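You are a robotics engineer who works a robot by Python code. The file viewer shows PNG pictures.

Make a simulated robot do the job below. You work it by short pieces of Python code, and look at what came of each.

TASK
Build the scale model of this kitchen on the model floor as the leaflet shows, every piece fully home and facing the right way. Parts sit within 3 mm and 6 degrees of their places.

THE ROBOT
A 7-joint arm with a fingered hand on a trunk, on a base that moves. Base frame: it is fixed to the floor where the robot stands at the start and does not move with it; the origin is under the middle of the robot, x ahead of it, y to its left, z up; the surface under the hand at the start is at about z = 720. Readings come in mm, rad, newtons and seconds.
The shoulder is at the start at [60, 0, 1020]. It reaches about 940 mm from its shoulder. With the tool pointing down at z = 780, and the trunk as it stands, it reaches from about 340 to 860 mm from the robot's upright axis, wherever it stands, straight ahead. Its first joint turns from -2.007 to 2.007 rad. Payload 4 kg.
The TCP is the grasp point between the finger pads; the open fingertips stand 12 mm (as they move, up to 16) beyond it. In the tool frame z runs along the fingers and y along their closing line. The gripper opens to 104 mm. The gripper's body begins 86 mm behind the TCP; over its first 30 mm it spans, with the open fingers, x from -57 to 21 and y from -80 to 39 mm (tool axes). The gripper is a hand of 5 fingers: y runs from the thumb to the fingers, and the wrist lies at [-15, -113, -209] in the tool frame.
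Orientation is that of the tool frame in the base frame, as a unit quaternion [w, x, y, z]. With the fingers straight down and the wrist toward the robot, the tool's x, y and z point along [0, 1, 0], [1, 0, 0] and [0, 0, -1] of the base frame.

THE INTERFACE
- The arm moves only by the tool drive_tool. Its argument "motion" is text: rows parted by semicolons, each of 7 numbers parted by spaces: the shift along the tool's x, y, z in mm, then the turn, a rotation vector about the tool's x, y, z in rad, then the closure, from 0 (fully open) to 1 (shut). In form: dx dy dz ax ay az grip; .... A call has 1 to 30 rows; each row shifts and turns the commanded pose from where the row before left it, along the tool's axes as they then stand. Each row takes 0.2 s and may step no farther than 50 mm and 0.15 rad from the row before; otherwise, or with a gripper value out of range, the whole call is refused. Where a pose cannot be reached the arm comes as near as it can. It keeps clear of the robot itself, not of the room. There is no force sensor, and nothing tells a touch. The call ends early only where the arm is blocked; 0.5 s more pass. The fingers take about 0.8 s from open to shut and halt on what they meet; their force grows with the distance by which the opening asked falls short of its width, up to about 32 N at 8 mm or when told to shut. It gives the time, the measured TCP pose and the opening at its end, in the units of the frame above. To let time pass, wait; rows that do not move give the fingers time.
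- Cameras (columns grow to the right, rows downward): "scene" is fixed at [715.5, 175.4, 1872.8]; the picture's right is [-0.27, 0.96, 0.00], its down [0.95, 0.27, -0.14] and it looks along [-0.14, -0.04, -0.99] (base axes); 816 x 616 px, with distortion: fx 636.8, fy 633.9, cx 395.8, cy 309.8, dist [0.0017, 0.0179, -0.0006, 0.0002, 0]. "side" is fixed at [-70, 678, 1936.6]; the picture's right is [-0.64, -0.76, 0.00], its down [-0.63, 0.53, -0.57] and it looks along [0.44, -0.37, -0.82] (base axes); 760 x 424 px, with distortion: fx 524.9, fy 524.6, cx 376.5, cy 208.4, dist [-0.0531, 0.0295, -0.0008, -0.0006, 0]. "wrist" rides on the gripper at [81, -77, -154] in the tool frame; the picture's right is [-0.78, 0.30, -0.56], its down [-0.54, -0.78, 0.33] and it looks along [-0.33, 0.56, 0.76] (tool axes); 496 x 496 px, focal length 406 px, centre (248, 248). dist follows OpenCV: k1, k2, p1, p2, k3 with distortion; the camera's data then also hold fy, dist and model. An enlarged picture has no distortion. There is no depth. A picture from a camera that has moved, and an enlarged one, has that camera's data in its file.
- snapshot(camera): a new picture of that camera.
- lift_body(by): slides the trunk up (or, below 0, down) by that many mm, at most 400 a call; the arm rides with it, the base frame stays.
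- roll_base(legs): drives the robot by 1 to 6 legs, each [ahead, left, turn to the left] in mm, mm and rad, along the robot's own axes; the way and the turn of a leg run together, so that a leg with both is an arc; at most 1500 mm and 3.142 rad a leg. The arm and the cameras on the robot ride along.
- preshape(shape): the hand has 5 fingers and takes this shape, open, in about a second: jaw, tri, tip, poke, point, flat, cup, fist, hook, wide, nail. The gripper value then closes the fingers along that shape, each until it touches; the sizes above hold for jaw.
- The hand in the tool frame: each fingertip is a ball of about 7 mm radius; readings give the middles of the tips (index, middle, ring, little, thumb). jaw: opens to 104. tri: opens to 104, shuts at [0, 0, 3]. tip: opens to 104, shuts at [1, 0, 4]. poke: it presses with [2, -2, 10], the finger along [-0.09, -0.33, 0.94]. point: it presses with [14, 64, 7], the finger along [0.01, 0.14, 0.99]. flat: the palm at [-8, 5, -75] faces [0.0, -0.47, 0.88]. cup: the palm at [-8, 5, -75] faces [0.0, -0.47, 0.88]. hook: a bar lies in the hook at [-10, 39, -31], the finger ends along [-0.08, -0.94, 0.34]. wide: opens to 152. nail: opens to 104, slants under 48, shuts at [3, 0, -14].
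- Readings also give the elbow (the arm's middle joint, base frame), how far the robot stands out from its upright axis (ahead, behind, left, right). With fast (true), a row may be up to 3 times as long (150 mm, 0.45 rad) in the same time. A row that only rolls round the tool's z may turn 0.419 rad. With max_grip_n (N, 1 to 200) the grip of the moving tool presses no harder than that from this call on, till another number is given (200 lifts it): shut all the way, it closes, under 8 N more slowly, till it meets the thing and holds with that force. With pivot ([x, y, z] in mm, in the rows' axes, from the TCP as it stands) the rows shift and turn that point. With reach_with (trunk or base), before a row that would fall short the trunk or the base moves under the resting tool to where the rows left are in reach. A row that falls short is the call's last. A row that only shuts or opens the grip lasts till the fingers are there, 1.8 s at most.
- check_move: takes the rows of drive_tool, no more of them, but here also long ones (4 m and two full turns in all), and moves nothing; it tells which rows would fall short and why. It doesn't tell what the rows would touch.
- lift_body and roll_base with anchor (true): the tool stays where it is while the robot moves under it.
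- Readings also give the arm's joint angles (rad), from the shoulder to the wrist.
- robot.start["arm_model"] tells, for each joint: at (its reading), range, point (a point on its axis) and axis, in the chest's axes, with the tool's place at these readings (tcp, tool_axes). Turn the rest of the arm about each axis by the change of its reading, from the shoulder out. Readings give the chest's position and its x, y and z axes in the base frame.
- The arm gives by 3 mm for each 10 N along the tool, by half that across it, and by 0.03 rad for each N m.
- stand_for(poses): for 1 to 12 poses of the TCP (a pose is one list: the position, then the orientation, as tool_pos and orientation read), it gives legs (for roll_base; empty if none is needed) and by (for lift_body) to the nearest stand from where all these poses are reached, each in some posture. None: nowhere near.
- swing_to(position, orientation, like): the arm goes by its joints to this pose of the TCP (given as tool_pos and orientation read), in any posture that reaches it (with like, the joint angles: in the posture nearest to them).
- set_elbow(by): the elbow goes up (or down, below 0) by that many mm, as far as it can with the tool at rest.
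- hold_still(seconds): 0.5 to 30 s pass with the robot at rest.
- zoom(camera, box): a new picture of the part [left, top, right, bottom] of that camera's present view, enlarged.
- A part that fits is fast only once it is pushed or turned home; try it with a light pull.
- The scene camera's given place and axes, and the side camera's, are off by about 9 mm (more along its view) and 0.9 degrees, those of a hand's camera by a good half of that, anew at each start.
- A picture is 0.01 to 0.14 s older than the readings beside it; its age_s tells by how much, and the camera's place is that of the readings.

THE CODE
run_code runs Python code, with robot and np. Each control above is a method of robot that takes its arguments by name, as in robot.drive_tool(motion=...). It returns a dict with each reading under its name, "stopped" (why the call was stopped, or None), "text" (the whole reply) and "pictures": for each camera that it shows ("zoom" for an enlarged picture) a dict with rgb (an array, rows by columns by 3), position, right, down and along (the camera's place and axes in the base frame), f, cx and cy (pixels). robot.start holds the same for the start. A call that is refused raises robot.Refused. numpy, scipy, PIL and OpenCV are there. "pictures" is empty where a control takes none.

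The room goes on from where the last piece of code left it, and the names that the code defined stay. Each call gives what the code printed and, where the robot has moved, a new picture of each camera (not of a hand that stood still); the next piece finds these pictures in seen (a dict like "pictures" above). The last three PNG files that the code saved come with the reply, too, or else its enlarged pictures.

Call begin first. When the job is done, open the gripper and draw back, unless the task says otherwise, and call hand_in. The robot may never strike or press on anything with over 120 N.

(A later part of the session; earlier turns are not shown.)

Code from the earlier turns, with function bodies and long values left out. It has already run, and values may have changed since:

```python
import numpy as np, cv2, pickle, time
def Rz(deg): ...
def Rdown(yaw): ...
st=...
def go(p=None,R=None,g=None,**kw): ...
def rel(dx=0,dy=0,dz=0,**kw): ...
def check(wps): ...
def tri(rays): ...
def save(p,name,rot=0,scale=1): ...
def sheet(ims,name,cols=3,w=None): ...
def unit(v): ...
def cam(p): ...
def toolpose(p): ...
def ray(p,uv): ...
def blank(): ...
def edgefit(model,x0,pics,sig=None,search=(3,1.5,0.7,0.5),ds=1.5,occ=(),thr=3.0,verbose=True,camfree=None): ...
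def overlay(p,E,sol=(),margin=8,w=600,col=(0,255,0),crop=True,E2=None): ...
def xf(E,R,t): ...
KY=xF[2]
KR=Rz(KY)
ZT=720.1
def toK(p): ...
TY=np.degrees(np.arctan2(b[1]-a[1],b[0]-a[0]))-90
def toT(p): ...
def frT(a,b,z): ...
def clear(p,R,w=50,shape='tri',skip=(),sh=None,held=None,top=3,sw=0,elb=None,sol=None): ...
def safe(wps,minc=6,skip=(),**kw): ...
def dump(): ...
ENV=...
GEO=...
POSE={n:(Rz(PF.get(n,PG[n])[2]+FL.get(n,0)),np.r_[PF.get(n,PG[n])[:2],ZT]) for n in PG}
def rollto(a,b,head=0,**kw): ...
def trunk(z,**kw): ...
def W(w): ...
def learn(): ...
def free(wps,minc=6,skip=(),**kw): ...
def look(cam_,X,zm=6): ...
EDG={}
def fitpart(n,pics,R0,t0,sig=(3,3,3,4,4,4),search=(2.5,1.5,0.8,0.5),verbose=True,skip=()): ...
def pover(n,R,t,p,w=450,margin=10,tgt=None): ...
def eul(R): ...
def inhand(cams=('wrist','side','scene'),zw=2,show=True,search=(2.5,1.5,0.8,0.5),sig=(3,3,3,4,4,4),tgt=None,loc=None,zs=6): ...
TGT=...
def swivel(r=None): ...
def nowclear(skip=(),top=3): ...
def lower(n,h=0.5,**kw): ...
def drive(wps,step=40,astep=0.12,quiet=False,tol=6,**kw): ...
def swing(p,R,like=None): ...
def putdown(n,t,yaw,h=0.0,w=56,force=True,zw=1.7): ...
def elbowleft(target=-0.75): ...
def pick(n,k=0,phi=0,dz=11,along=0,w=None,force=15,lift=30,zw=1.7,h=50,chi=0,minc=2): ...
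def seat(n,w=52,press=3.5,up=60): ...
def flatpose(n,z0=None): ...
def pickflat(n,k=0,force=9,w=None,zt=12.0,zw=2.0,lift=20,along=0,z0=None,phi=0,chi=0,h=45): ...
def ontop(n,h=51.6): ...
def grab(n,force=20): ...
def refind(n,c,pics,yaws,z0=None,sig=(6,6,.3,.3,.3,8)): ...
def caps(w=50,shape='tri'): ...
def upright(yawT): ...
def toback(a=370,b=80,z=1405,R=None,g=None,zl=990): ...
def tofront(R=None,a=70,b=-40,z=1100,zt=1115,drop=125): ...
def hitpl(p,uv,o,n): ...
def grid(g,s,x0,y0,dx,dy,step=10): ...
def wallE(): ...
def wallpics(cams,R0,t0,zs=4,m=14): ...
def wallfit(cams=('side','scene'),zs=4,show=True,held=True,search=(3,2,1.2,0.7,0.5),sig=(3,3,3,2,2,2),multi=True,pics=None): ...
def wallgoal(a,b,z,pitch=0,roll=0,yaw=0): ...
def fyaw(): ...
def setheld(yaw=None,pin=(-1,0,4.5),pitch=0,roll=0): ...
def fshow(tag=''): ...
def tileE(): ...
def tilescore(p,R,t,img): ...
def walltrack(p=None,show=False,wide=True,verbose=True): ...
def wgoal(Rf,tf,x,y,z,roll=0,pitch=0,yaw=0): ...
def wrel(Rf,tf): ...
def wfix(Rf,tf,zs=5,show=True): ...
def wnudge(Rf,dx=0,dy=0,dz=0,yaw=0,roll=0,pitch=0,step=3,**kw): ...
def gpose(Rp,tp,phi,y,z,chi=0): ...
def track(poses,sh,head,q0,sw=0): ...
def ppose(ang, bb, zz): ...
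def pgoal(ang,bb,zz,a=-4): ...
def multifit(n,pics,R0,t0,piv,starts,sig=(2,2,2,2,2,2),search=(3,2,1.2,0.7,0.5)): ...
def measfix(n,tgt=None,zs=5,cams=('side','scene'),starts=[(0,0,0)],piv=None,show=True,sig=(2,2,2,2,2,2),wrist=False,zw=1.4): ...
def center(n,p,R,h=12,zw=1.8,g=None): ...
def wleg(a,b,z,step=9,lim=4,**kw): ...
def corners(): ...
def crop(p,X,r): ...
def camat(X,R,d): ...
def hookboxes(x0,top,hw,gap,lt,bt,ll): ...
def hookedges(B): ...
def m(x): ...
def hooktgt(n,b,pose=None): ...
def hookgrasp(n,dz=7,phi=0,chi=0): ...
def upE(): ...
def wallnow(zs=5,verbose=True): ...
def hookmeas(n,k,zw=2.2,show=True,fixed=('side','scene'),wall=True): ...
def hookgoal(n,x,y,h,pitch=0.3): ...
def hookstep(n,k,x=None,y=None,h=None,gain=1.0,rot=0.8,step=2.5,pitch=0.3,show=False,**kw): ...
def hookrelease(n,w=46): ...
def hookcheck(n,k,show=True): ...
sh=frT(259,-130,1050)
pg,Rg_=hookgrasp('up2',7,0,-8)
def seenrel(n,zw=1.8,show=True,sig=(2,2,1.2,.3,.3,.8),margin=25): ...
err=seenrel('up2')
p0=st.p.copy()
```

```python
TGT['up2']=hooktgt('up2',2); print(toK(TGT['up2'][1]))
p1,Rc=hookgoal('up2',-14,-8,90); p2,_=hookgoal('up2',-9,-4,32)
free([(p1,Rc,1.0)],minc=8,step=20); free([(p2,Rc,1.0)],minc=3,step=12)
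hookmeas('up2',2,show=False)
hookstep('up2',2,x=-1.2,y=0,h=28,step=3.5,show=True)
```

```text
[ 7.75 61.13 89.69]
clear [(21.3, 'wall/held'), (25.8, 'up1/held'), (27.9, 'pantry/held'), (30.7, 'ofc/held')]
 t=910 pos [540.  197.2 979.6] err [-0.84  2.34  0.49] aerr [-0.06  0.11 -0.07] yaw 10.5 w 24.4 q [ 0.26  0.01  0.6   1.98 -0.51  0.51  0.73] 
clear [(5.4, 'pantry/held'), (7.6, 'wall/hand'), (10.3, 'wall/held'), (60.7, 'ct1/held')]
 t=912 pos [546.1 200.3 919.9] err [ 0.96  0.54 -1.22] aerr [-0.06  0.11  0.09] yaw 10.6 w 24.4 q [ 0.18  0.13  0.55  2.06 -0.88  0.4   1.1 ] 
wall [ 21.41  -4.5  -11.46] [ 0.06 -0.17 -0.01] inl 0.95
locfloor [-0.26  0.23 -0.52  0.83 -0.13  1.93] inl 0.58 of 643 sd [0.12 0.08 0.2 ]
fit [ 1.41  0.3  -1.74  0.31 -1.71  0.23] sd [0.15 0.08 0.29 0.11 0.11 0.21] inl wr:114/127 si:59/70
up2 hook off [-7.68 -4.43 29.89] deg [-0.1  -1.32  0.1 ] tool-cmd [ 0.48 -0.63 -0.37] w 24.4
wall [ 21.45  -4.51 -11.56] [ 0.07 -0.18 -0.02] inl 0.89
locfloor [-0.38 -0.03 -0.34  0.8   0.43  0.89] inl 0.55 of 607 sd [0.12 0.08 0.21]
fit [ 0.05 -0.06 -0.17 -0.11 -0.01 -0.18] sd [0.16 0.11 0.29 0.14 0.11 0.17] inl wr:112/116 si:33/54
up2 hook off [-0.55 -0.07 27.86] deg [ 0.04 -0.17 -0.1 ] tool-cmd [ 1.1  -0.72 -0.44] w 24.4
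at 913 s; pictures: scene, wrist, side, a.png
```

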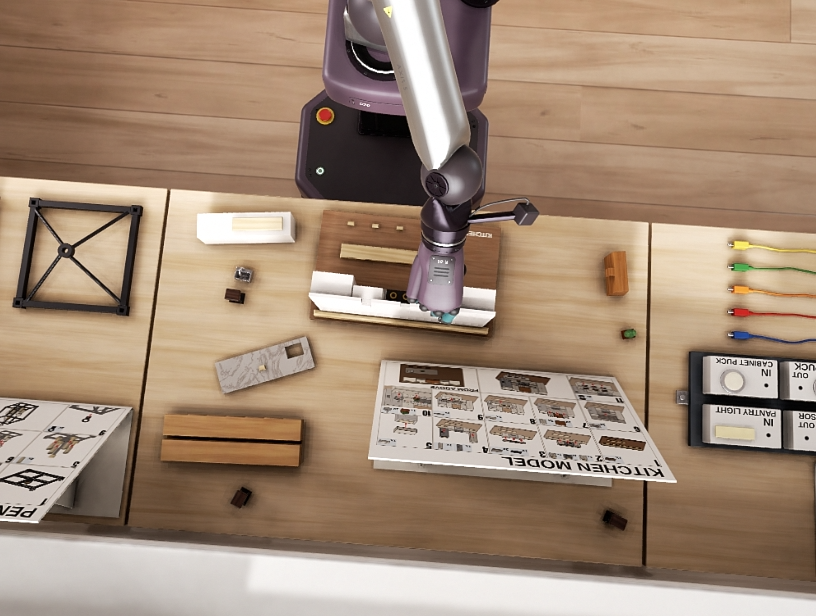

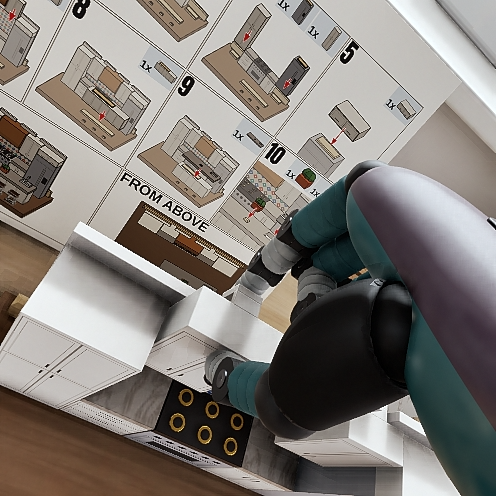

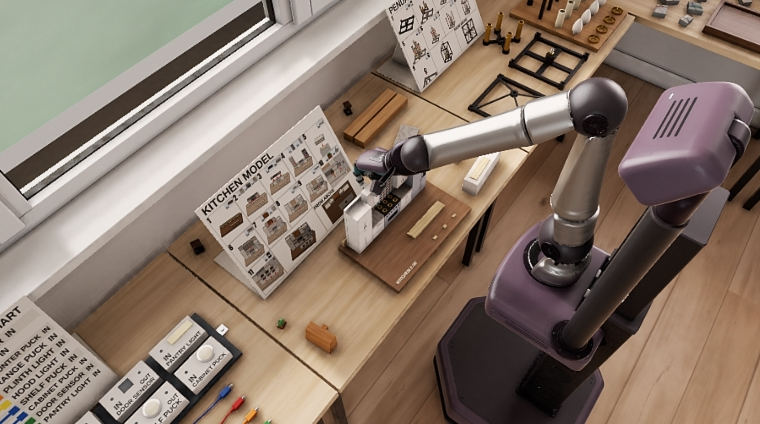

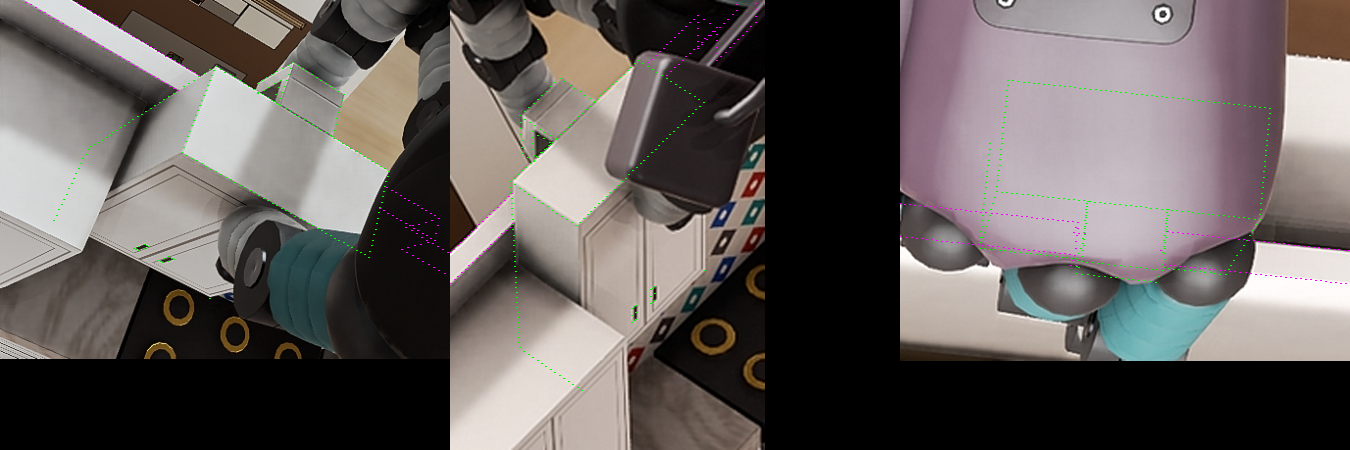

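```python
hookstep('up2',2,x=0.9,y=0,h=26.5,gain=1.0)
hookstep('up2',2,x=0.7,y=0,h=15,gain=0.7)
if abs(hookmeas.e[1])>0.45: hookstep('up2',2,x=0.5,y=0,h=14.5,gain=0.7)
hookstep('up2',2,x=0.5,y=0,h=9,gain=0.6,show=True,step=2)
```

```text
wall [ 21.49  -4.53 -11.59] [ 0.08 -0.2  -0.02] inl 0.90
locfloor [ 0.94  0.38 -0.13  1.66 -0.32  0.41] inl 0.52 of 615 sd [0.12 0.08 0.21]
fit [ 0.11 -0.04 -0.13 -0.08 -0.09 -0.13] sd [0.16 0.11 0.29 0.12 0.1  0.16] inl wr:112/115 si:41/53
up2 hook off [ 0.37 -0.07 26.27] deg [-0.16  0.28 -0.2 ] tool-cmd [ 0.51 -0.8  -0.55] w 24.4
wall [ 21.53  -4.53 -11.63] [ 0.08  0.08 -0.02] inl 0.93
locfloor [ 0.48  0.43  0.74  0.46 -0.44  1.54] inl 0.54 of 582 sd [0.13 0.07 0.22]
fit [ 0.01 -0.14 -0.01 -0.3  -0.01 -0.01] sd [0.17 0.13 0.32 0.13 0.11 0.18] inl wr:102/104 si:25/35
up2 hook off [ 0.13 -0.34 15.61] deg [-0.46  0.04 -0.23] tool-cmd [ 0.93 -1.13  0.04] w 24.4
wall [ 21.55  -4.52 -11.57] [ 0.08  0.13 -0.02] inl 0.93
locfloor [-0.07  1.   -0.79  1.79  1.45  0.57] inl 0.57 of 582 sd [0.11 0.06 0.19]
fit [ 0.05 -0.12 -0.08 -0.25 -0.04 -0.19] sd [0.18 0.13 0.33 0.13 0.11 0.17] inl wr:92/93 si:35/42
up2 hook off [ 0.42 -0.65  8.37] deg [-0.38  0.2  -0.03] tool-cmd [ 1.14 -1.65 -0.45] w 24.4
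at 916 s; pictures: scene, wrist, side, a.png
```

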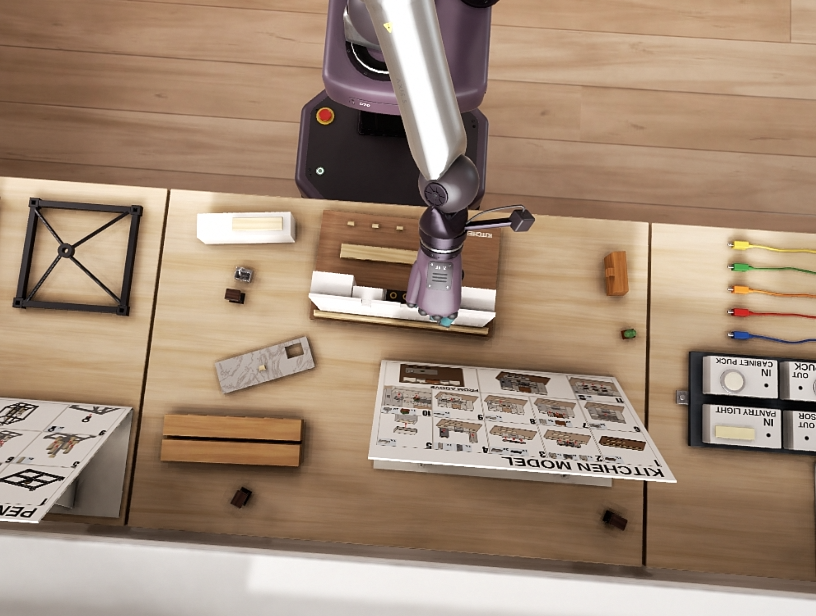

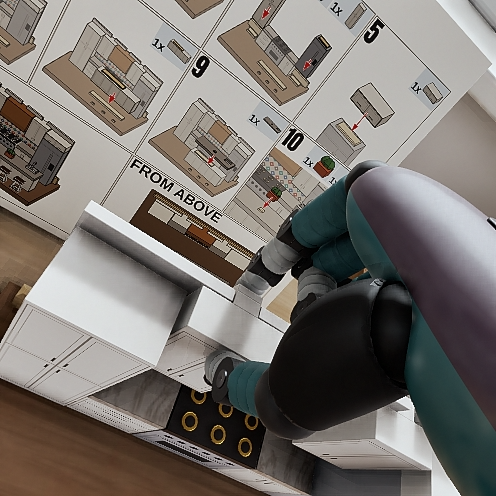

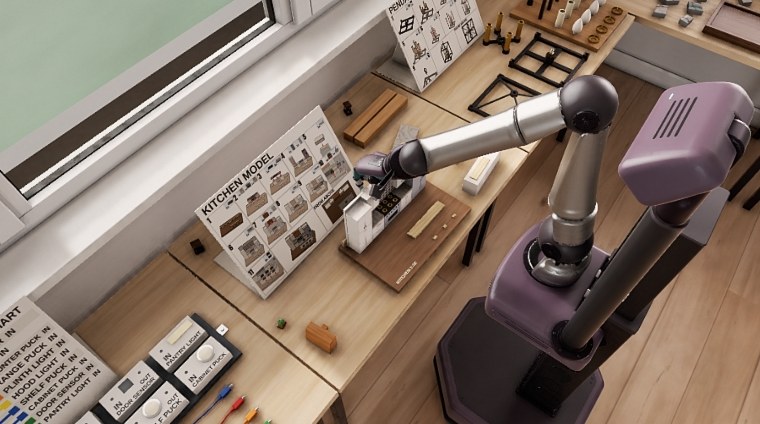

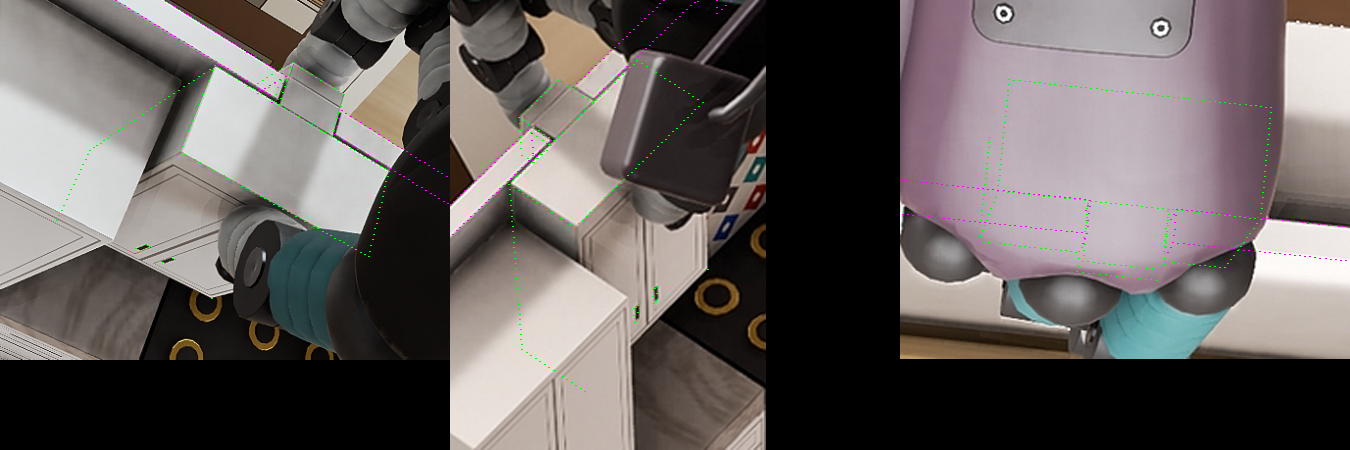

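```python
hookstep('up2',2,x=0.3,y=-0.2,h=-1.2,gain=0.7,step=2.5)
if hookmeas.e[2]<1.5:
    hookrelease('up2'); free([(st.p+KR@[15,-75,25],st.R,st.g)],minc=5,quiet=True); hookcheck('up2',2)
else: blank()
```

```text
wall [ 21.57  -4.53 -11.6 ] [ 0.08  0.13 -0.03] inl 0.95
locfloor [-0.01  0.11 -0.54  0.79 -0.37  1.7 ] inl 0.53 of 576 sd [0.11 0.06 0.18]
fit [ 0.05  0.09  0.16  0.19  0.1  -0.06] sd [0.21 0.15 0.39 0.14 0.12 0.21] inl wr:85/85 si:31/37
up2 hook off [ 0.4  -0.51 -0.12] deg [-0.05  0.19 -0.12] tool-cmd [ 1.14 -1.79  0.43] w 24.4
clear [(22.7, 'wall/hand'), (24.8, 'up2/hand'), (36.8, 'pantry/hand'), (48.4, 'up1/hand')]
wall [ 21.45  -4.57 -11.54] [ 0.07 -0.18 -0.02] inl 0.92
locfloor [-0.89  0.24 -0.95 -0.25  0.49  0.32] inl 0.55 of 1044 sd [0.12 0.13 0.24]
fit [ 0.08 -0.26  0.89 -0.1  -0.01 -0.03] sd [0.06 0.06 0.1  0.1  0.1  0.13] inl wr:75/91 si:102/123 sc:71/117
up2 off [ 0.03 -0.33  0.89] deg [-0.1   0.01 -0.03] K [ 7.88 60.72 90.49]
at 922 s; pictures: scene, wrist, side, a.png
```

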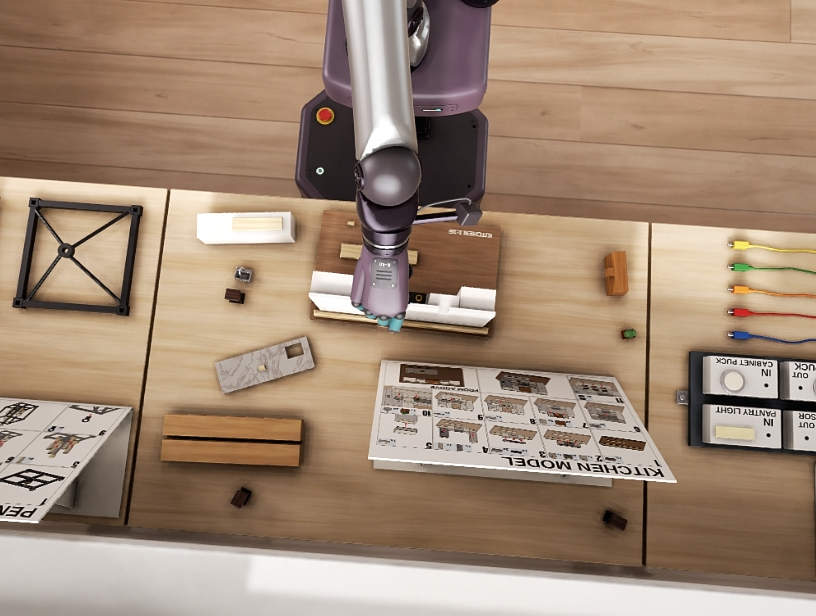

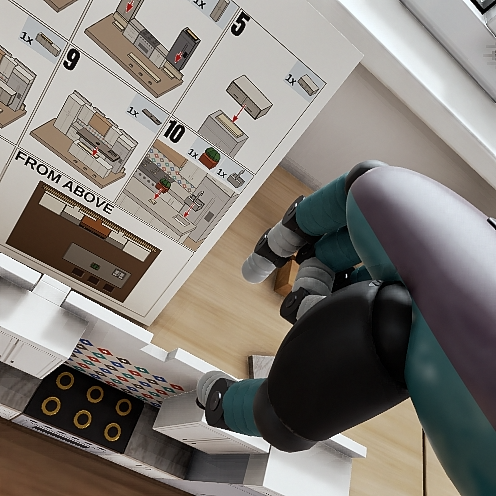

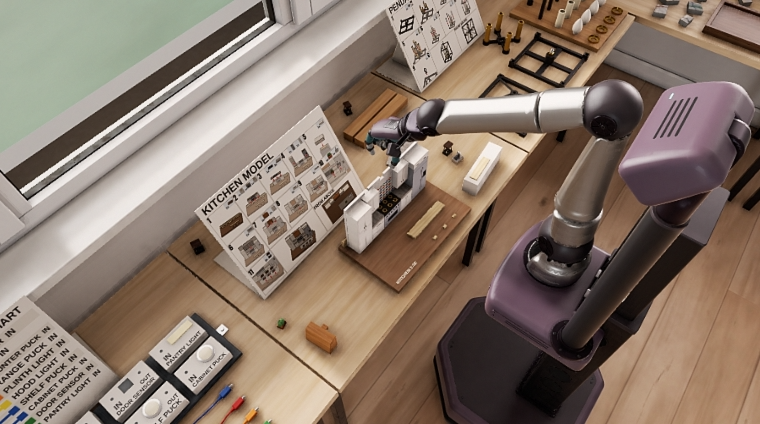

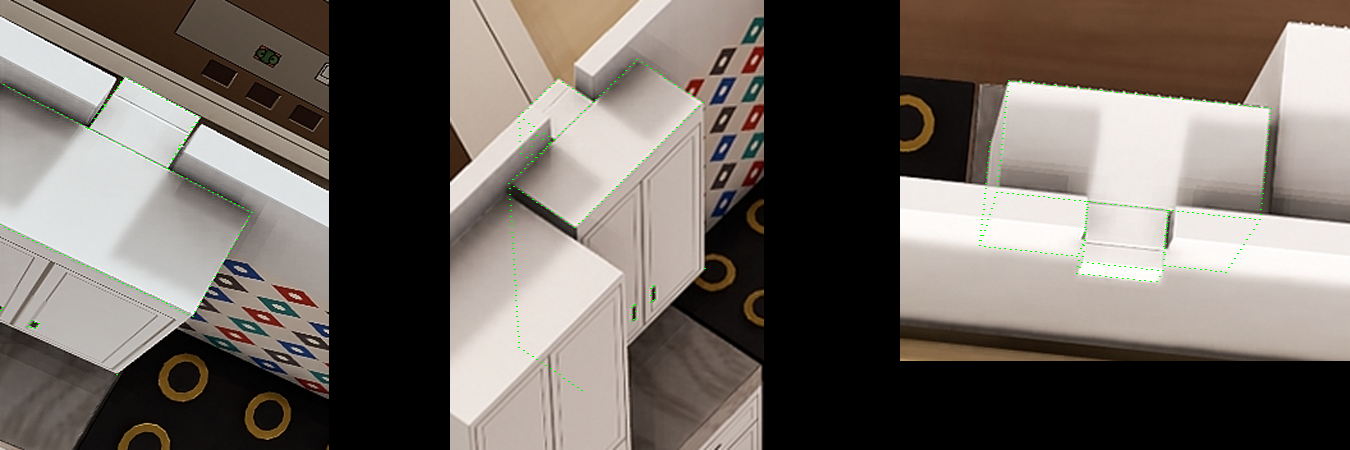

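```python
dump()
c3=POSE['hood'][1]+[0,0,30]
HP=[look('side',c3,6),look('scene',c3,6)]
free([(frT(570,60,990),Rdown(TY-20),st.g)],minc=15,quiet=True)
rollto(50,200)
Rv=Rdown(TY); P_=camat(c3,Rv,260); print(toT(P_))
free([(np.r_[P_[:2],960],Rv,st.g),(P_,Rv,st.g)],minc=15); HP.append(look('wrist',c3,2.6))
Rv=Rdown(-65); P_=camat(c3,Rv,270); print(toT(P_))
free([(P_+[0,0,20],Rv,st.g)],minc=15); HP.append(look('wrist',c3,2.6))
sheet(HP[2:],'a.png')
```

```text
clear [(44.1, 'wall/hand'), (55.4, 'up1/hand'), (64.1, 'up2/hand'), (93.0, 'pantry/hand')]
base (array([ 51.49, 201.55]), np.float64(0.19987819875669466)) tcpT [544.17 302.94 992.1 ] yawT -19.8
[467.87 377.26 834.72]
clear [(52.8, 'hood/hand'), (103.6, 'table/hand'), (119.1, 'plant/hand'), (148.7, 'wall/hand')]
 t=928 pos [374.8 468.9 833.6] err [-1.57  0.31 -1.12] aerr [-0.07 -0.09 -0.01] yaw 12.3 w 46.2 q [ 0.01  0.24  0.64  2.24 -1.34  0.49  1.75] 
[460.83 413.65 843.85]
clear [(53.1, 'hood/hand'), (104.0, 'table/hand'), (119.9, 'plant/hand')]
 t=930 pos [360.8 502.9 864.7] err [-0.91  0.27  0.85] aerr [ 0.02 -0.11 -0.04] yaw -65.0 w 46.2 q [-0.34  0.55  0.6   1.71 -0.77  1.51  2.56]
at 930 s; pictures: scene, wrist, side, a.png
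```

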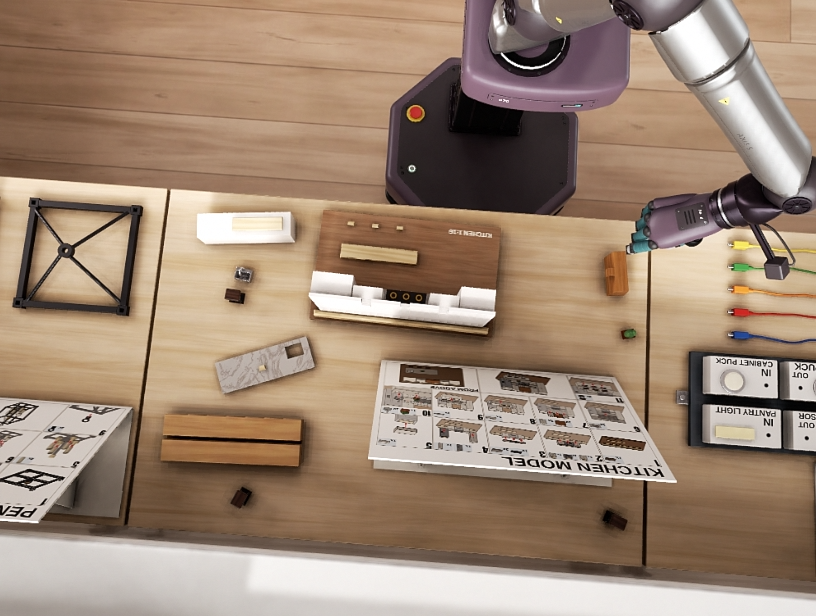

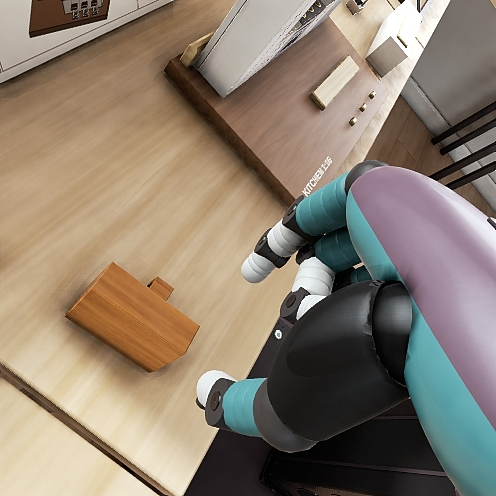

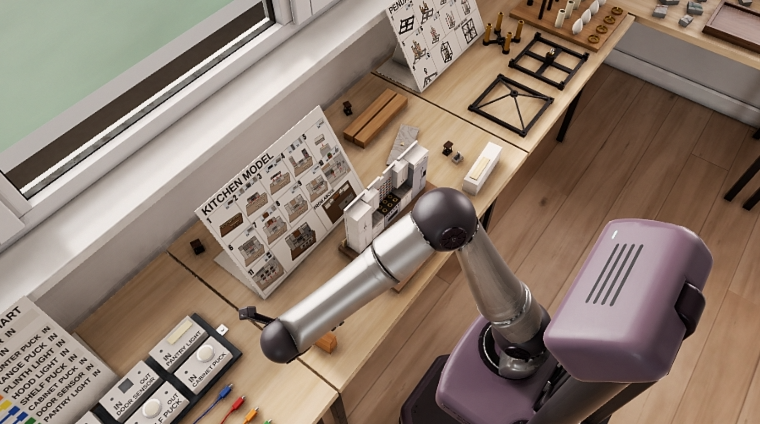

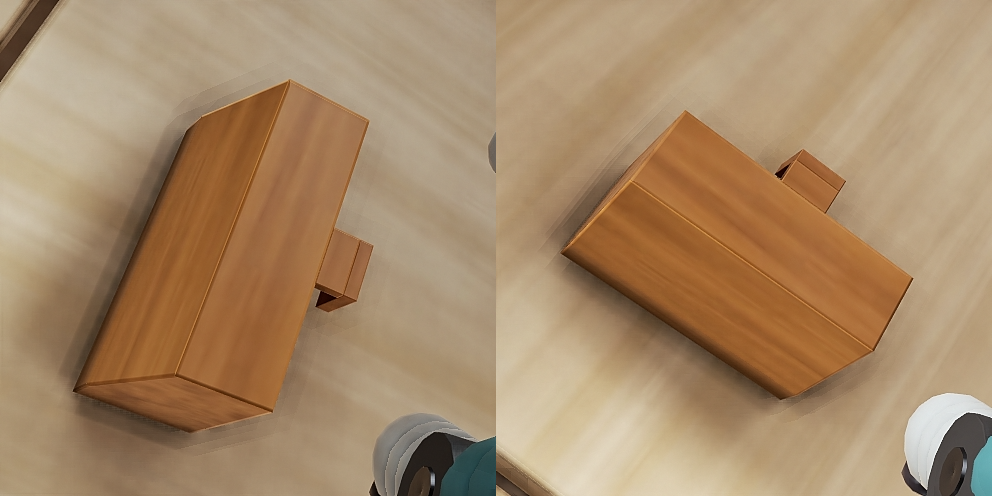

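```python
pr=[((290,80),(135,181)),((368,120),(190,111)),((272,411),(416,279)),((177,375),(378,349)),((75,389),(287,399))]
Xs=[]
for u1,u2 in pr:
    o=tri([ray(HP[2],u1),ray(HP[3],u2)]); X=o[0] if isinstance(o,tuple) else o; Xs.append(X); print(X,X[2]-ZT)
Xs=np.array(Xs); ey=unit((Xs[1]-Xs[2])*[1,1,0]); yaw0=np.degrees(np.arctan2(ey[1],ey[0]))-90; H0=Xs[:4,2].mean()-ZT
R0=Rz(yaw0); t0=np.r_[((Xs[1]+Xs[2])/2)[:2],ZT]-R0@[11,0,0]; print(yaw0,H0,(Xs-t0)@R0)
def hoodE(d1,d2,hw,H,hb):
    E=[]; P=[(11,0),(11,H),(11-d1,H),(11-d2,hb),(11-d2,0)]
    for i in range(5):
        (xa,za),(xb,zb)=P[i],P[(i+1)%5]
        E+=[((xa,-hw,za),(xb,-hw,zb)),((xa,hw,za),(xb,hw,zb))]
        if i!=3: E.append(((xa,-hw,za),(xa,hw,za)))
    return E
def hoodB(d1,d2,hw,H,hb): return [[11-d1,11,-hw,hw,0,H]]+[[11-d2+(d2-d1)*f,11,-hw,hw,0,hb+(H-hb)*f] for f in(0,0.25,0.5,0.75)]
def m(x):
    R=Rz(x[2])@R0; t=t0+[x[0],x[1],0]; Hk=hookboxes(11,x[6]+0.05,7.05,7.1,3.6,2.9,14.5)
    return xf(np.array(hoodE(*x[3:8])+hookedges(Hk),float),R,t),[(R,t,b_) for b_ in hoodB(*x[3:8])+Hk]
L_=(Xs-t0)@R0
x0=np.array([0,0,0,11-L_[[0,3],0].mean(),11-L_[4,0],abs(L_[:4,1]).mean(),H0,10])
x=edgefit(m,x0,HP,sig=[2,2,2,2,2,1,2,5],search=(3,2,1.2,0.7,0.5),ds=1.0)
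sheet([overlay(p_,*m(x),w=480) for p_ in HP],'a.png',cols=2); XHD=x
```

```text
[418.38 512.78 767.67] 47.57164016618276
[425.14 492.   768.04] 47.94261327026197
[356.31 469.42 767.39] 47.29234757551876
[349.66 490.01 767.66] 47.56412364044286
[346.91 498.13 718.17] -1.9301506620984128
-71.8323932581533 47.59268116310159 [[-10.85  36.27  47.57]
 [ 11.    36.22  47.94]
 [ 11.   -36.22  47.29]
 [-10.64 -36.12  47.56]
 [-19.21 -36.2   -1.93]]
fit [-0.56  1.17 -0.42 21.37 29.72 36.26 51.26  4.18] sd [0.02 0.02 0.04 0.04 0.05 0.02 0.06 0.68] inl si:254/392 sc:245/412 wr:207/390 wr:211/389
at 930 s; pictures: a.png
```

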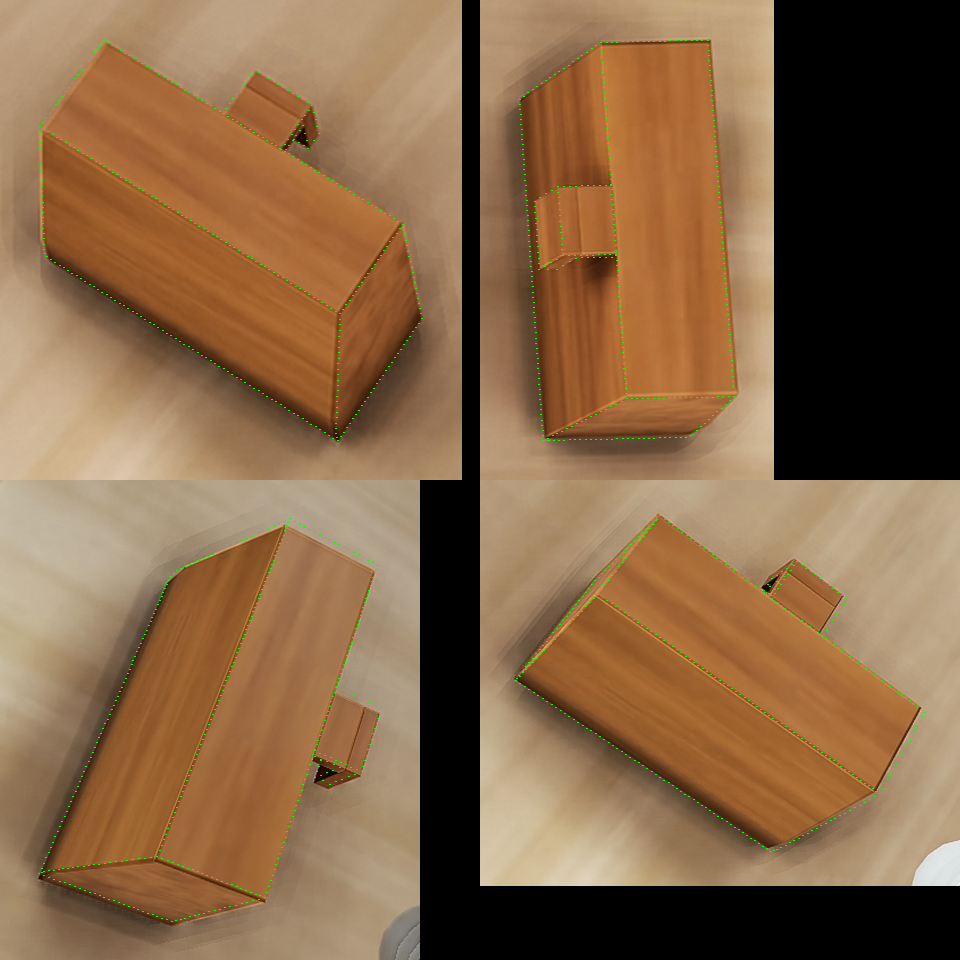

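```python
x=XHD.copy()
for it in range(3):
    E_,S_=m(x)
    for p_ in HP[2:]:
        def mm(y): return E_+y,[(a_,b_+y,c_) for a_,b_,c_ in S_]
        y=edgefit(mm,np.zeros(3),[p_],sig=[2,2,2],search=(2,1.2,0.6),verbose=False); Rc,tc=cam(p_); p_['Rt']=(Rc,tc-y)
    x=edgefit(m,x,HP,sig=[2,2,2,2,2,1,2,5],search=(1.2,0.7,0.4),ds=1.0)
XHD=x; sheet([overlay(p_,*m(x),w=420) for p_ in HP],'a.png',cols=4)
Hk=hookboxes(11,x[6]+0.05,7.05,7.1,3.6,2.9,14.5); B_=hoodB(*x[3:8])
GEO['hood']=[B_[0]]+Hk+B_[1:]; EDG['hood']=np.array(hoodE(*x[3:8])+hookedges(Hk),float); POSE['hood']=(Rz(x[2])@R0,t0+[x[0],x[1],0])
print(toK(POSE['up1'][1]),toK(POSE['up2'][1]))
```

```text
fit [-0.76  1.1  -0.1  21.32 29.79 35.99 51.24  9.15] sd [0.02 0.02 0.03 0.03 0.04 0.02 0.05 0.4 ] inl si:288/402 sc:322/418 wr:385/400 wr:316/399
fit [-0.75  1.14 -0.17 21.31 29.75 36.03 51.23  9.56] sd [0.02 0.02 0.03 0.03 0.04 0.01 0.05 0.39] inl si:290/404 sc:325/419 wr:382/402 wr:360/401
fit [-0.74  1.14 -0.17 21.32 29.77 36.02 51.21  9.64] sd [0.02 0.02 0.03 0.03 0.04 0.01 0.05 0.38] inl si:301/404 sc:325/419 wr:380/402 wr:361/401
[  7.73 -59.82  90.36] [ 7.88 60.72 90.49]
at 930 s; pictures: a.png
```

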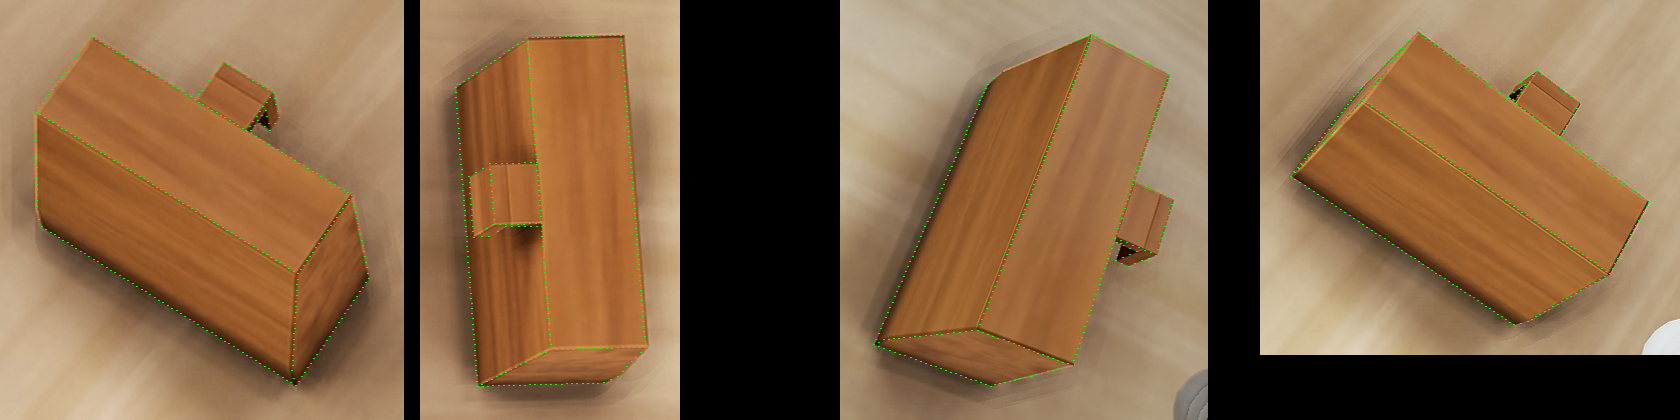

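```python
pg,Rg_=hookgrasp('hood',7.5); pg=pg+POSE['hood'][0]@[-0.7,0,0]
r=check([(pg+[0,0,40],Rg_,W(50)),(pg,Rg_,W(50))])
free([(pg+[0,0,45],Rg_,W(50))],minc=8,quiet=True); free([(pg+[0,0,18],Rg_,W(50))],minc=3,step=15); print(nowclear())
err=seenrel('hood')
```

```text
every row is in reach
fingertips at the last pose, as now bent (base frame): [[397.0, 459.0, 763.0], [379.0, 489.0, 815.0], [362.0, 486.0, 823.0], [351.0, 484.0, 829.0], [378.0, 517.0, 764.0]]
clear [(33.3, 'hood/hand'), (81.6, 'table/hand'), (109.8, 'plant/hand')]
clear [(11.3, 'hood/hand'), (54.6, 'table/hand'), (97.6, 'plant/hand')]
 t=932 pos [388.5 487.7 784.5] err [ 1.07  0.36 -1.16] aerr [ 0.19  0.26 -0.06] yaw -72.1 w 49.4 q [-0.34  0.72  0.5   1.7  -0.8   1.39  2.68] 
[(10.2, 'hood/hand'), (53.3, 'table/hand'), (96.2, 'plant/hand')]
fit [-0.    0.66  0.12 -0.2  -0.06  0.34] sd [0.05 0.13 0.28 0.13 0.08 0.09] inl wr:211/243
hand error relative to part [ 0.82  0.33 -1.11] part yaw diff 0.3
at 932 s; pictures: scene, wrist, side, a.png
```

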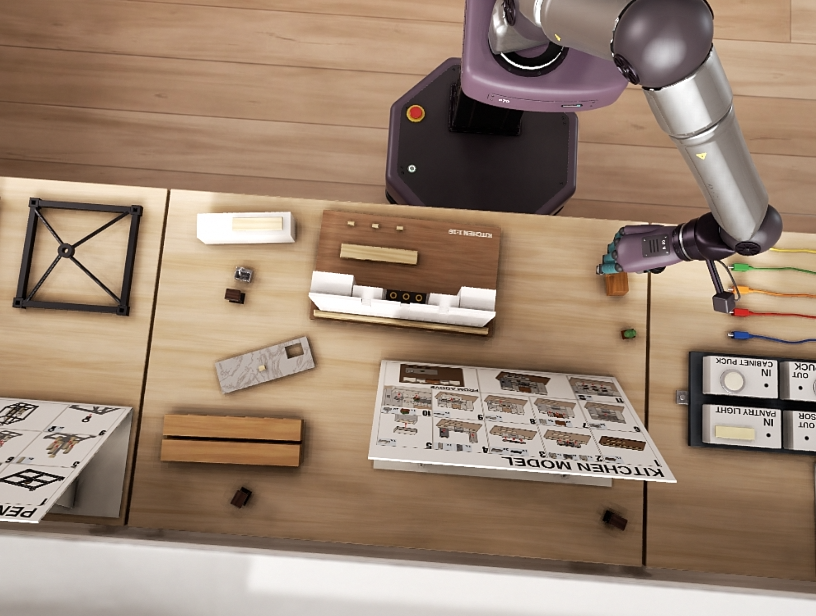

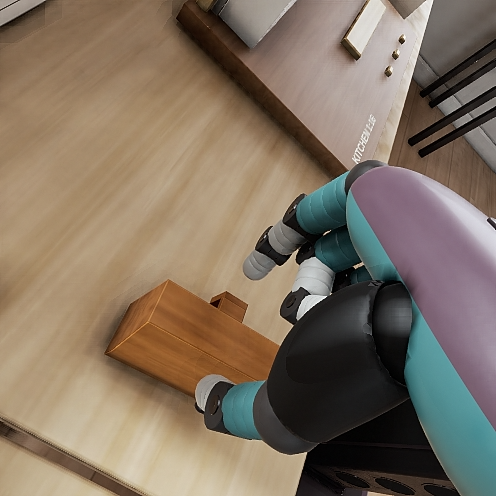

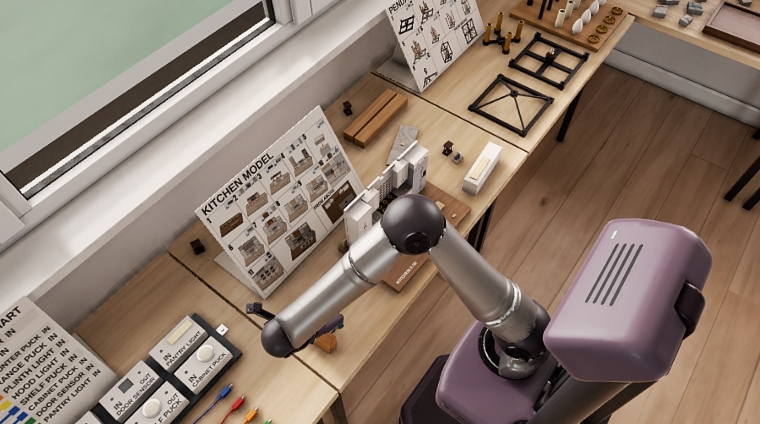

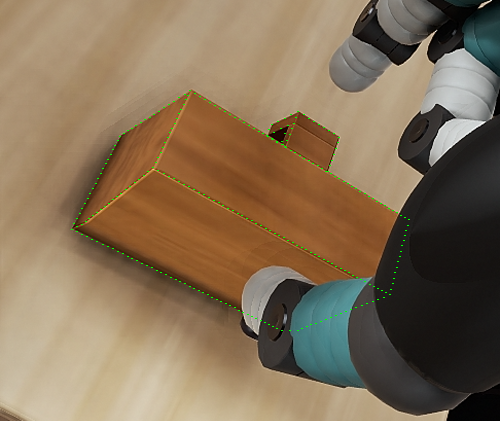

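```python
safe([(pg-0.6*err-[0,0,0.5],Rg_,W(48))],minc=2,step=6,quiet=True)
grab('hood',9); rel(dz=10,step=5,quiet=True); learn()
inhand(cams=('wrist',),zw=1.9,search=(3,2,1.2,0.8,0.5),sig=(2,2,1.5,3,3,3),show=False)
go(st.p+[0,0,15],Rdown(-30),step=10,astep=0.08,quiet=True); learn()
inhand(cams=('wrist',),zw=1.9,search=(3,2,1.2,0.8,0.5),sig=(2,2,1.5,3,3,3)); print(eul(Rdown(0)@st.held[1]),st.held[2]+st.held[1]@[5,0,44])
```

```text
clear [(6.4, 'hood/hand'), (36.7, 'table/hand'), (93.5, 'plant/hand')]
grip w 30.9 [[0.3, 20.9, 3.9], [-7.9, -2.8, -54.1], [-0.5, -24.1, 2.6]]
fit [-0.59  0.07  0.77 -0.8   0.05  0.12] sd [0.05 0.15 0.32 0.12 0.08 0.09] inl wr:173/207
in hand: shift [-0.67  0.09 -0.77] turn [-0.74 -0.3  -0.12]
fit [ 0.26 -0.45 -0.87  0.12  0.18 -0.45] sd [0.06 0.11 0.27 0.12 0.08 0.09] inl wr:190/205
in hand: shift [-0.25  0.35  0.87] turn [0.22 0.02 0.45]
[-0.13 -0.31 -0.27] [ 0.33 -0.31  3.15]
at 938 s; pictures: scene, wrist, side, a.png
```

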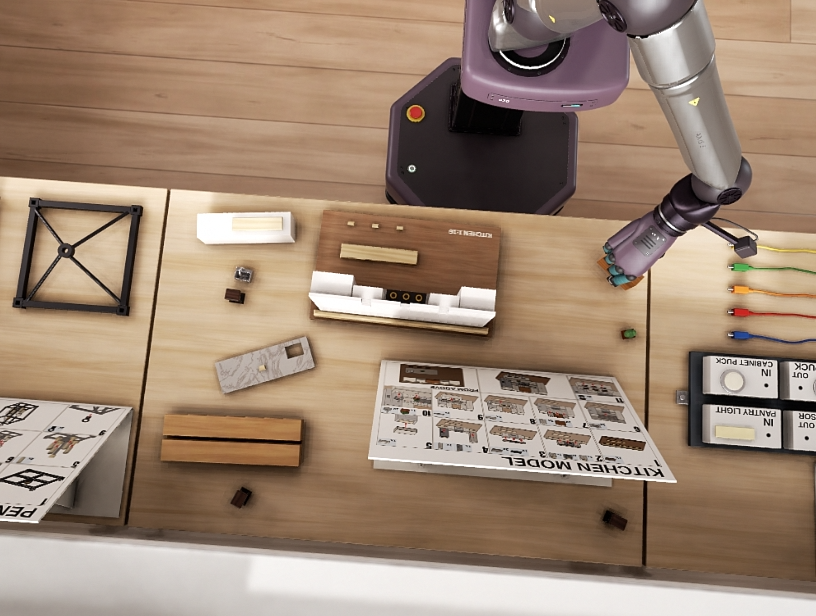

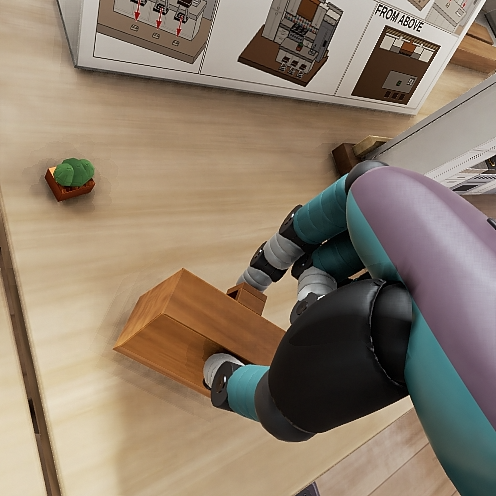

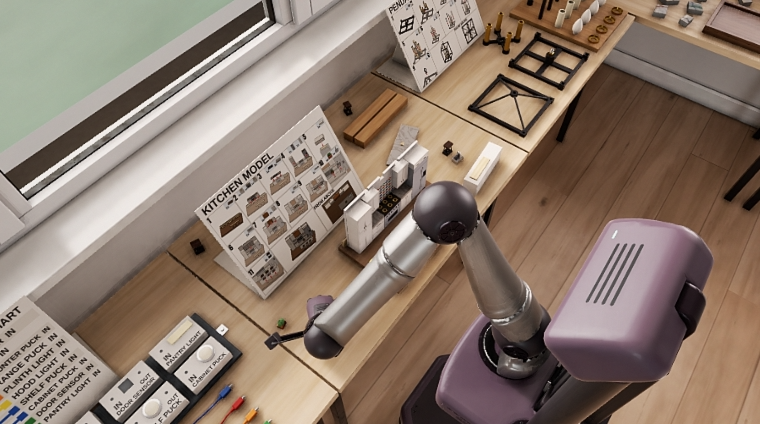

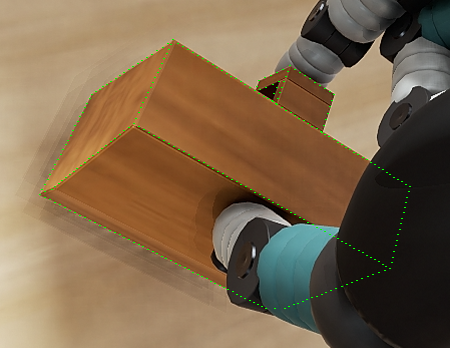

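```python
free([(frT(520,340,900),Rdown(-5),1.0),(frT(545,280,985),Rdown(KY),1.0)],minc=15,step=20,astep=0.08)
rollto(60,-50)
TGT['hood']=hooktgt('hood',1); print(toK(TGT['hood'][1]))
p1,Rc=hookgoal('hood',-7,0,58)
free([(p1,Rc,1.0)],minc=3,step=12)
hookmeas('hood',1,show=False)
hookstep('hood',1,x=-5,y=0,h=54,show=True)
```

```text
clear [(31.8, 'table/held'), (70.7, 'plant/held'), (94.2, 'pantry/held'), (99.3, 'wall/held')]
 t=942 pos [472.5 389.9 985.1] err [-0.02 -0.17  0.1 ] aerr [ 0.23  0.1  -0.09] yaw 10.3 w 30.8 q [ 0.42  0.01  0.62  1.92 -0.26  0.6   0.41] 
base (array([ 60.55, -58.71]), np.float64(0.19987819875669466)) tcpT [552.71  18.33 985.5 ] yawT -2.2
[  6.69   0.53 105.06]
clear [(6.9, 'up1/held'), (6.9, 'up2/held'), (7.7, 'wall/held')]
 t=945 pos [555.5 145.  947.4] err [ 0.66 -0.04 -0.94] aerr [ 0.01 -0.13 -0.09] yaw 10.6 w 30.8 q [ 0.36  0.13  0.61  1.93 -0.45  0.52  0.57] 
wall [ 21.51  -4.55 -11.59] [ 0.08 -0.2  -0.02] inl 0.91
locfloor [-0.84  0.82  0.66  0.29 -0.04 -1.57] inl 0.50 of 707 sd [0.14 0.12 0.27]
fit [-0.39  0.11  0.66  0.4  -0.04  0.2 ] sd [0.05 0.04 0.12 0.09 0.07 0.08] inl wr:185/204 si:137/183 sc:25/92
hood hook off [-6.32 -1.13 57.95] deg [0.34 0.09 0.06] tool-cmd [ 0.75 -1.1  -0.35] w 30.8
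wall [ 21.54  -4.54 -11.61] [ 0.09 -0.21 -0.02] inl 0.90
locfloor [ 0.51  0.12  1.26  0.81 -1.14 -0.78] inl 0.48 of 732 sd [0.14 0.11 0.3 ]
fit [ 0.05  0.   -0.12 -0.01  0.01 -0.04] sd [0.06 0.04 0.14 0.09 0.07 0.08] inl wr:174/206 si:142/184 sc:11/94
hood hook off [-4.9   1.24 54.46] deg [0.19 0.54 0.03] tool-cmd [0.77 0.14 0.25] w 30.8
at 947 s; pictures: scene, wrist, side, a.png
```

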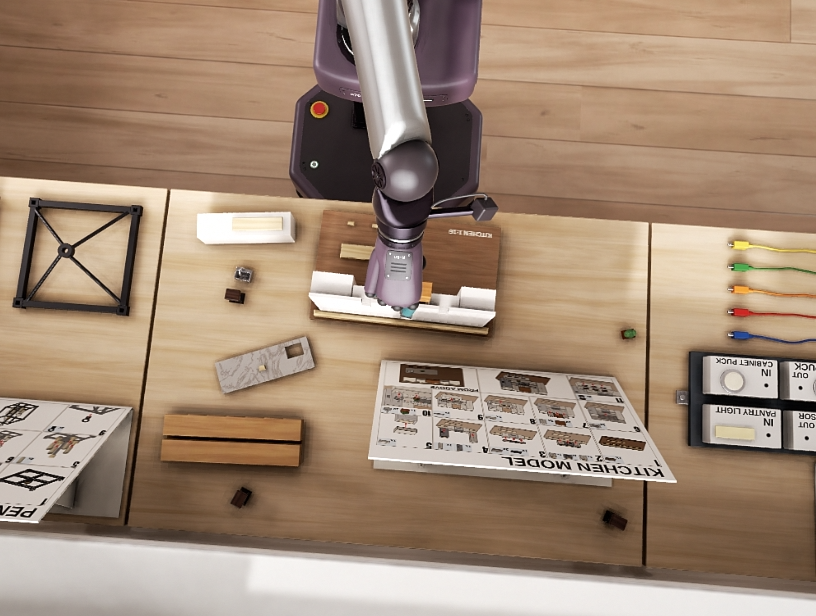

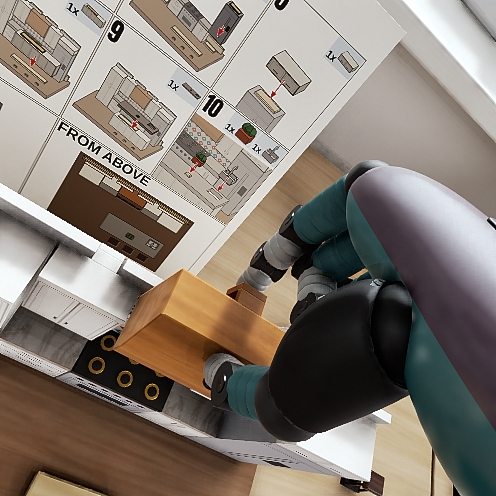

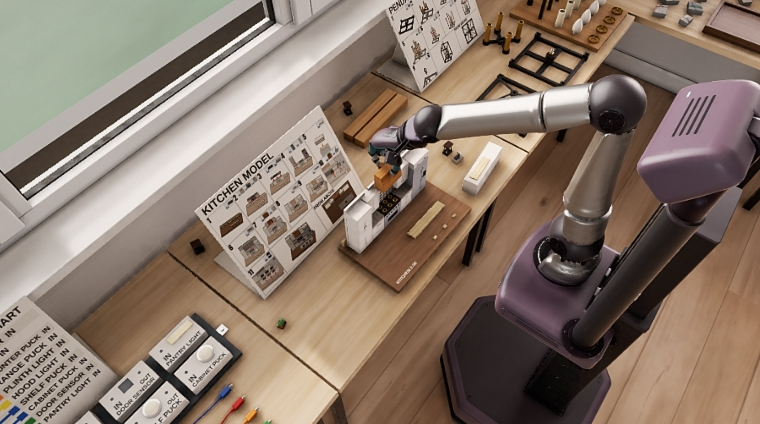

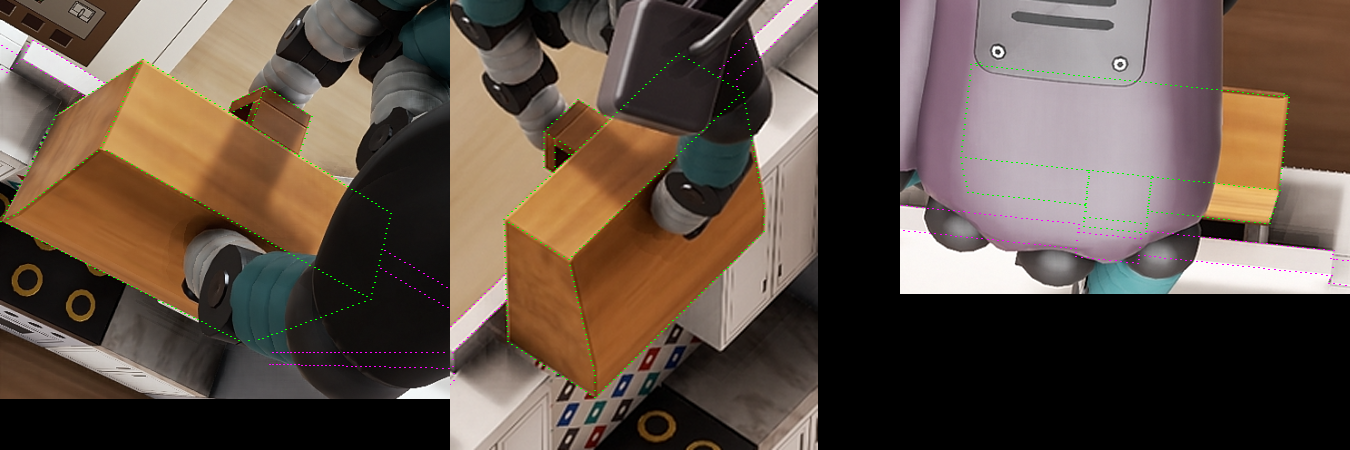

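```python
hookstep('hood',1,x=-4,y=-0.1,h=53.5,gain=0.8,wall=False)
if abs(hookmeas.e[1])>0.7: hookstep('hood',1,x=-4,y=-0.1,h=53.5,gain=0.7,wall=False)
hookstep('hood',1,x=-4,y=-0.1,h=47,gain=0.7,wall=False,step=2)
if hookmeas.e[2]<49.5:
    hookstep('hood',1,x=-1.5,y=0,h=29,gain=0.8,wall=False,step=4)
    hookstep('hood',1,x=0.9,y=0,h=26.5,gain=1.0,show=True)
else: blank()
```

```text
locfloor [ 0.29 -0.41 -0.57  0.79 -0.03  0.43] inl 0.51 of 720 sd [0.13 0.11 0.27]
fit [-0.05  0.06  0.26  0.15 -0.06  0.08] sd [0.06 0.04 0.15 0.08 0.08 0.08] inl wr:187/204 si:114/174 sc:20/90
hood hook off [-5.04  0.11 52.85] deg [0.04 0.2  0.14] tool-cmd [-0.    0.03 -0.69] w 30.8
locfloor [ 0.71  0.3   0.09  0.95 -0.36 -0.91] inl 0.50 of 714 sd [0.13 0.11 0.26]
fit [ 0.02 -0.07 -0.15  0.04  0.08 -0.01] sd [0.06 0.04 0.14 0.09 0.07 0.09] inl wr:172/205 si:110/165 sc:22/91
hood hook off [-3.89  0.32 47.95] deg [0.1  0.32 0.09] tool-cmd [0.38 0.48 0.42] w 30.8
locfloor [-0.17 -0.57 -0.66  0.48 -1.27 -1.05] inl 0.53 of 714 sd [0.11 0.09 0.24]
fit [ 0.09  0.04 -0.26 -0.21  0.03 -0.01] sd [0.06 0.05 0.13 0.1  0.07 0.08] inl wr:164/182 si:98/152 sc:20/81
hood hook off [-2.06  0.83 29.64] deg [-0.08  0.36  0.08] tool-cmd [0.18 1.13 1.34] w 30.8
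wall [ 21.61  -4.59 -11.76] [ 0.08  0.03 -0.01] inl 0.89
locfloor [-0.34  0.75  0.5   0.13 -0.75 -0.59] inl 0.47 of 652 sd [0.13 0.08 0.26]
fit [ 0.03 -0.06 -0.21 -0.14  0.07  0.01] sd [0.06 0.05 0.14 0.1  0.07 0.07] inl wr:177/187 si:100/145 sc:20/67
hood hook off [ 0.26 -0.95 25.52] deg [-0.21  0.19  0.12] tool-cmd [0.37 0.14 0.44] w 30.8
at 951 s; pictures: scene, wrist, side, a.png
```

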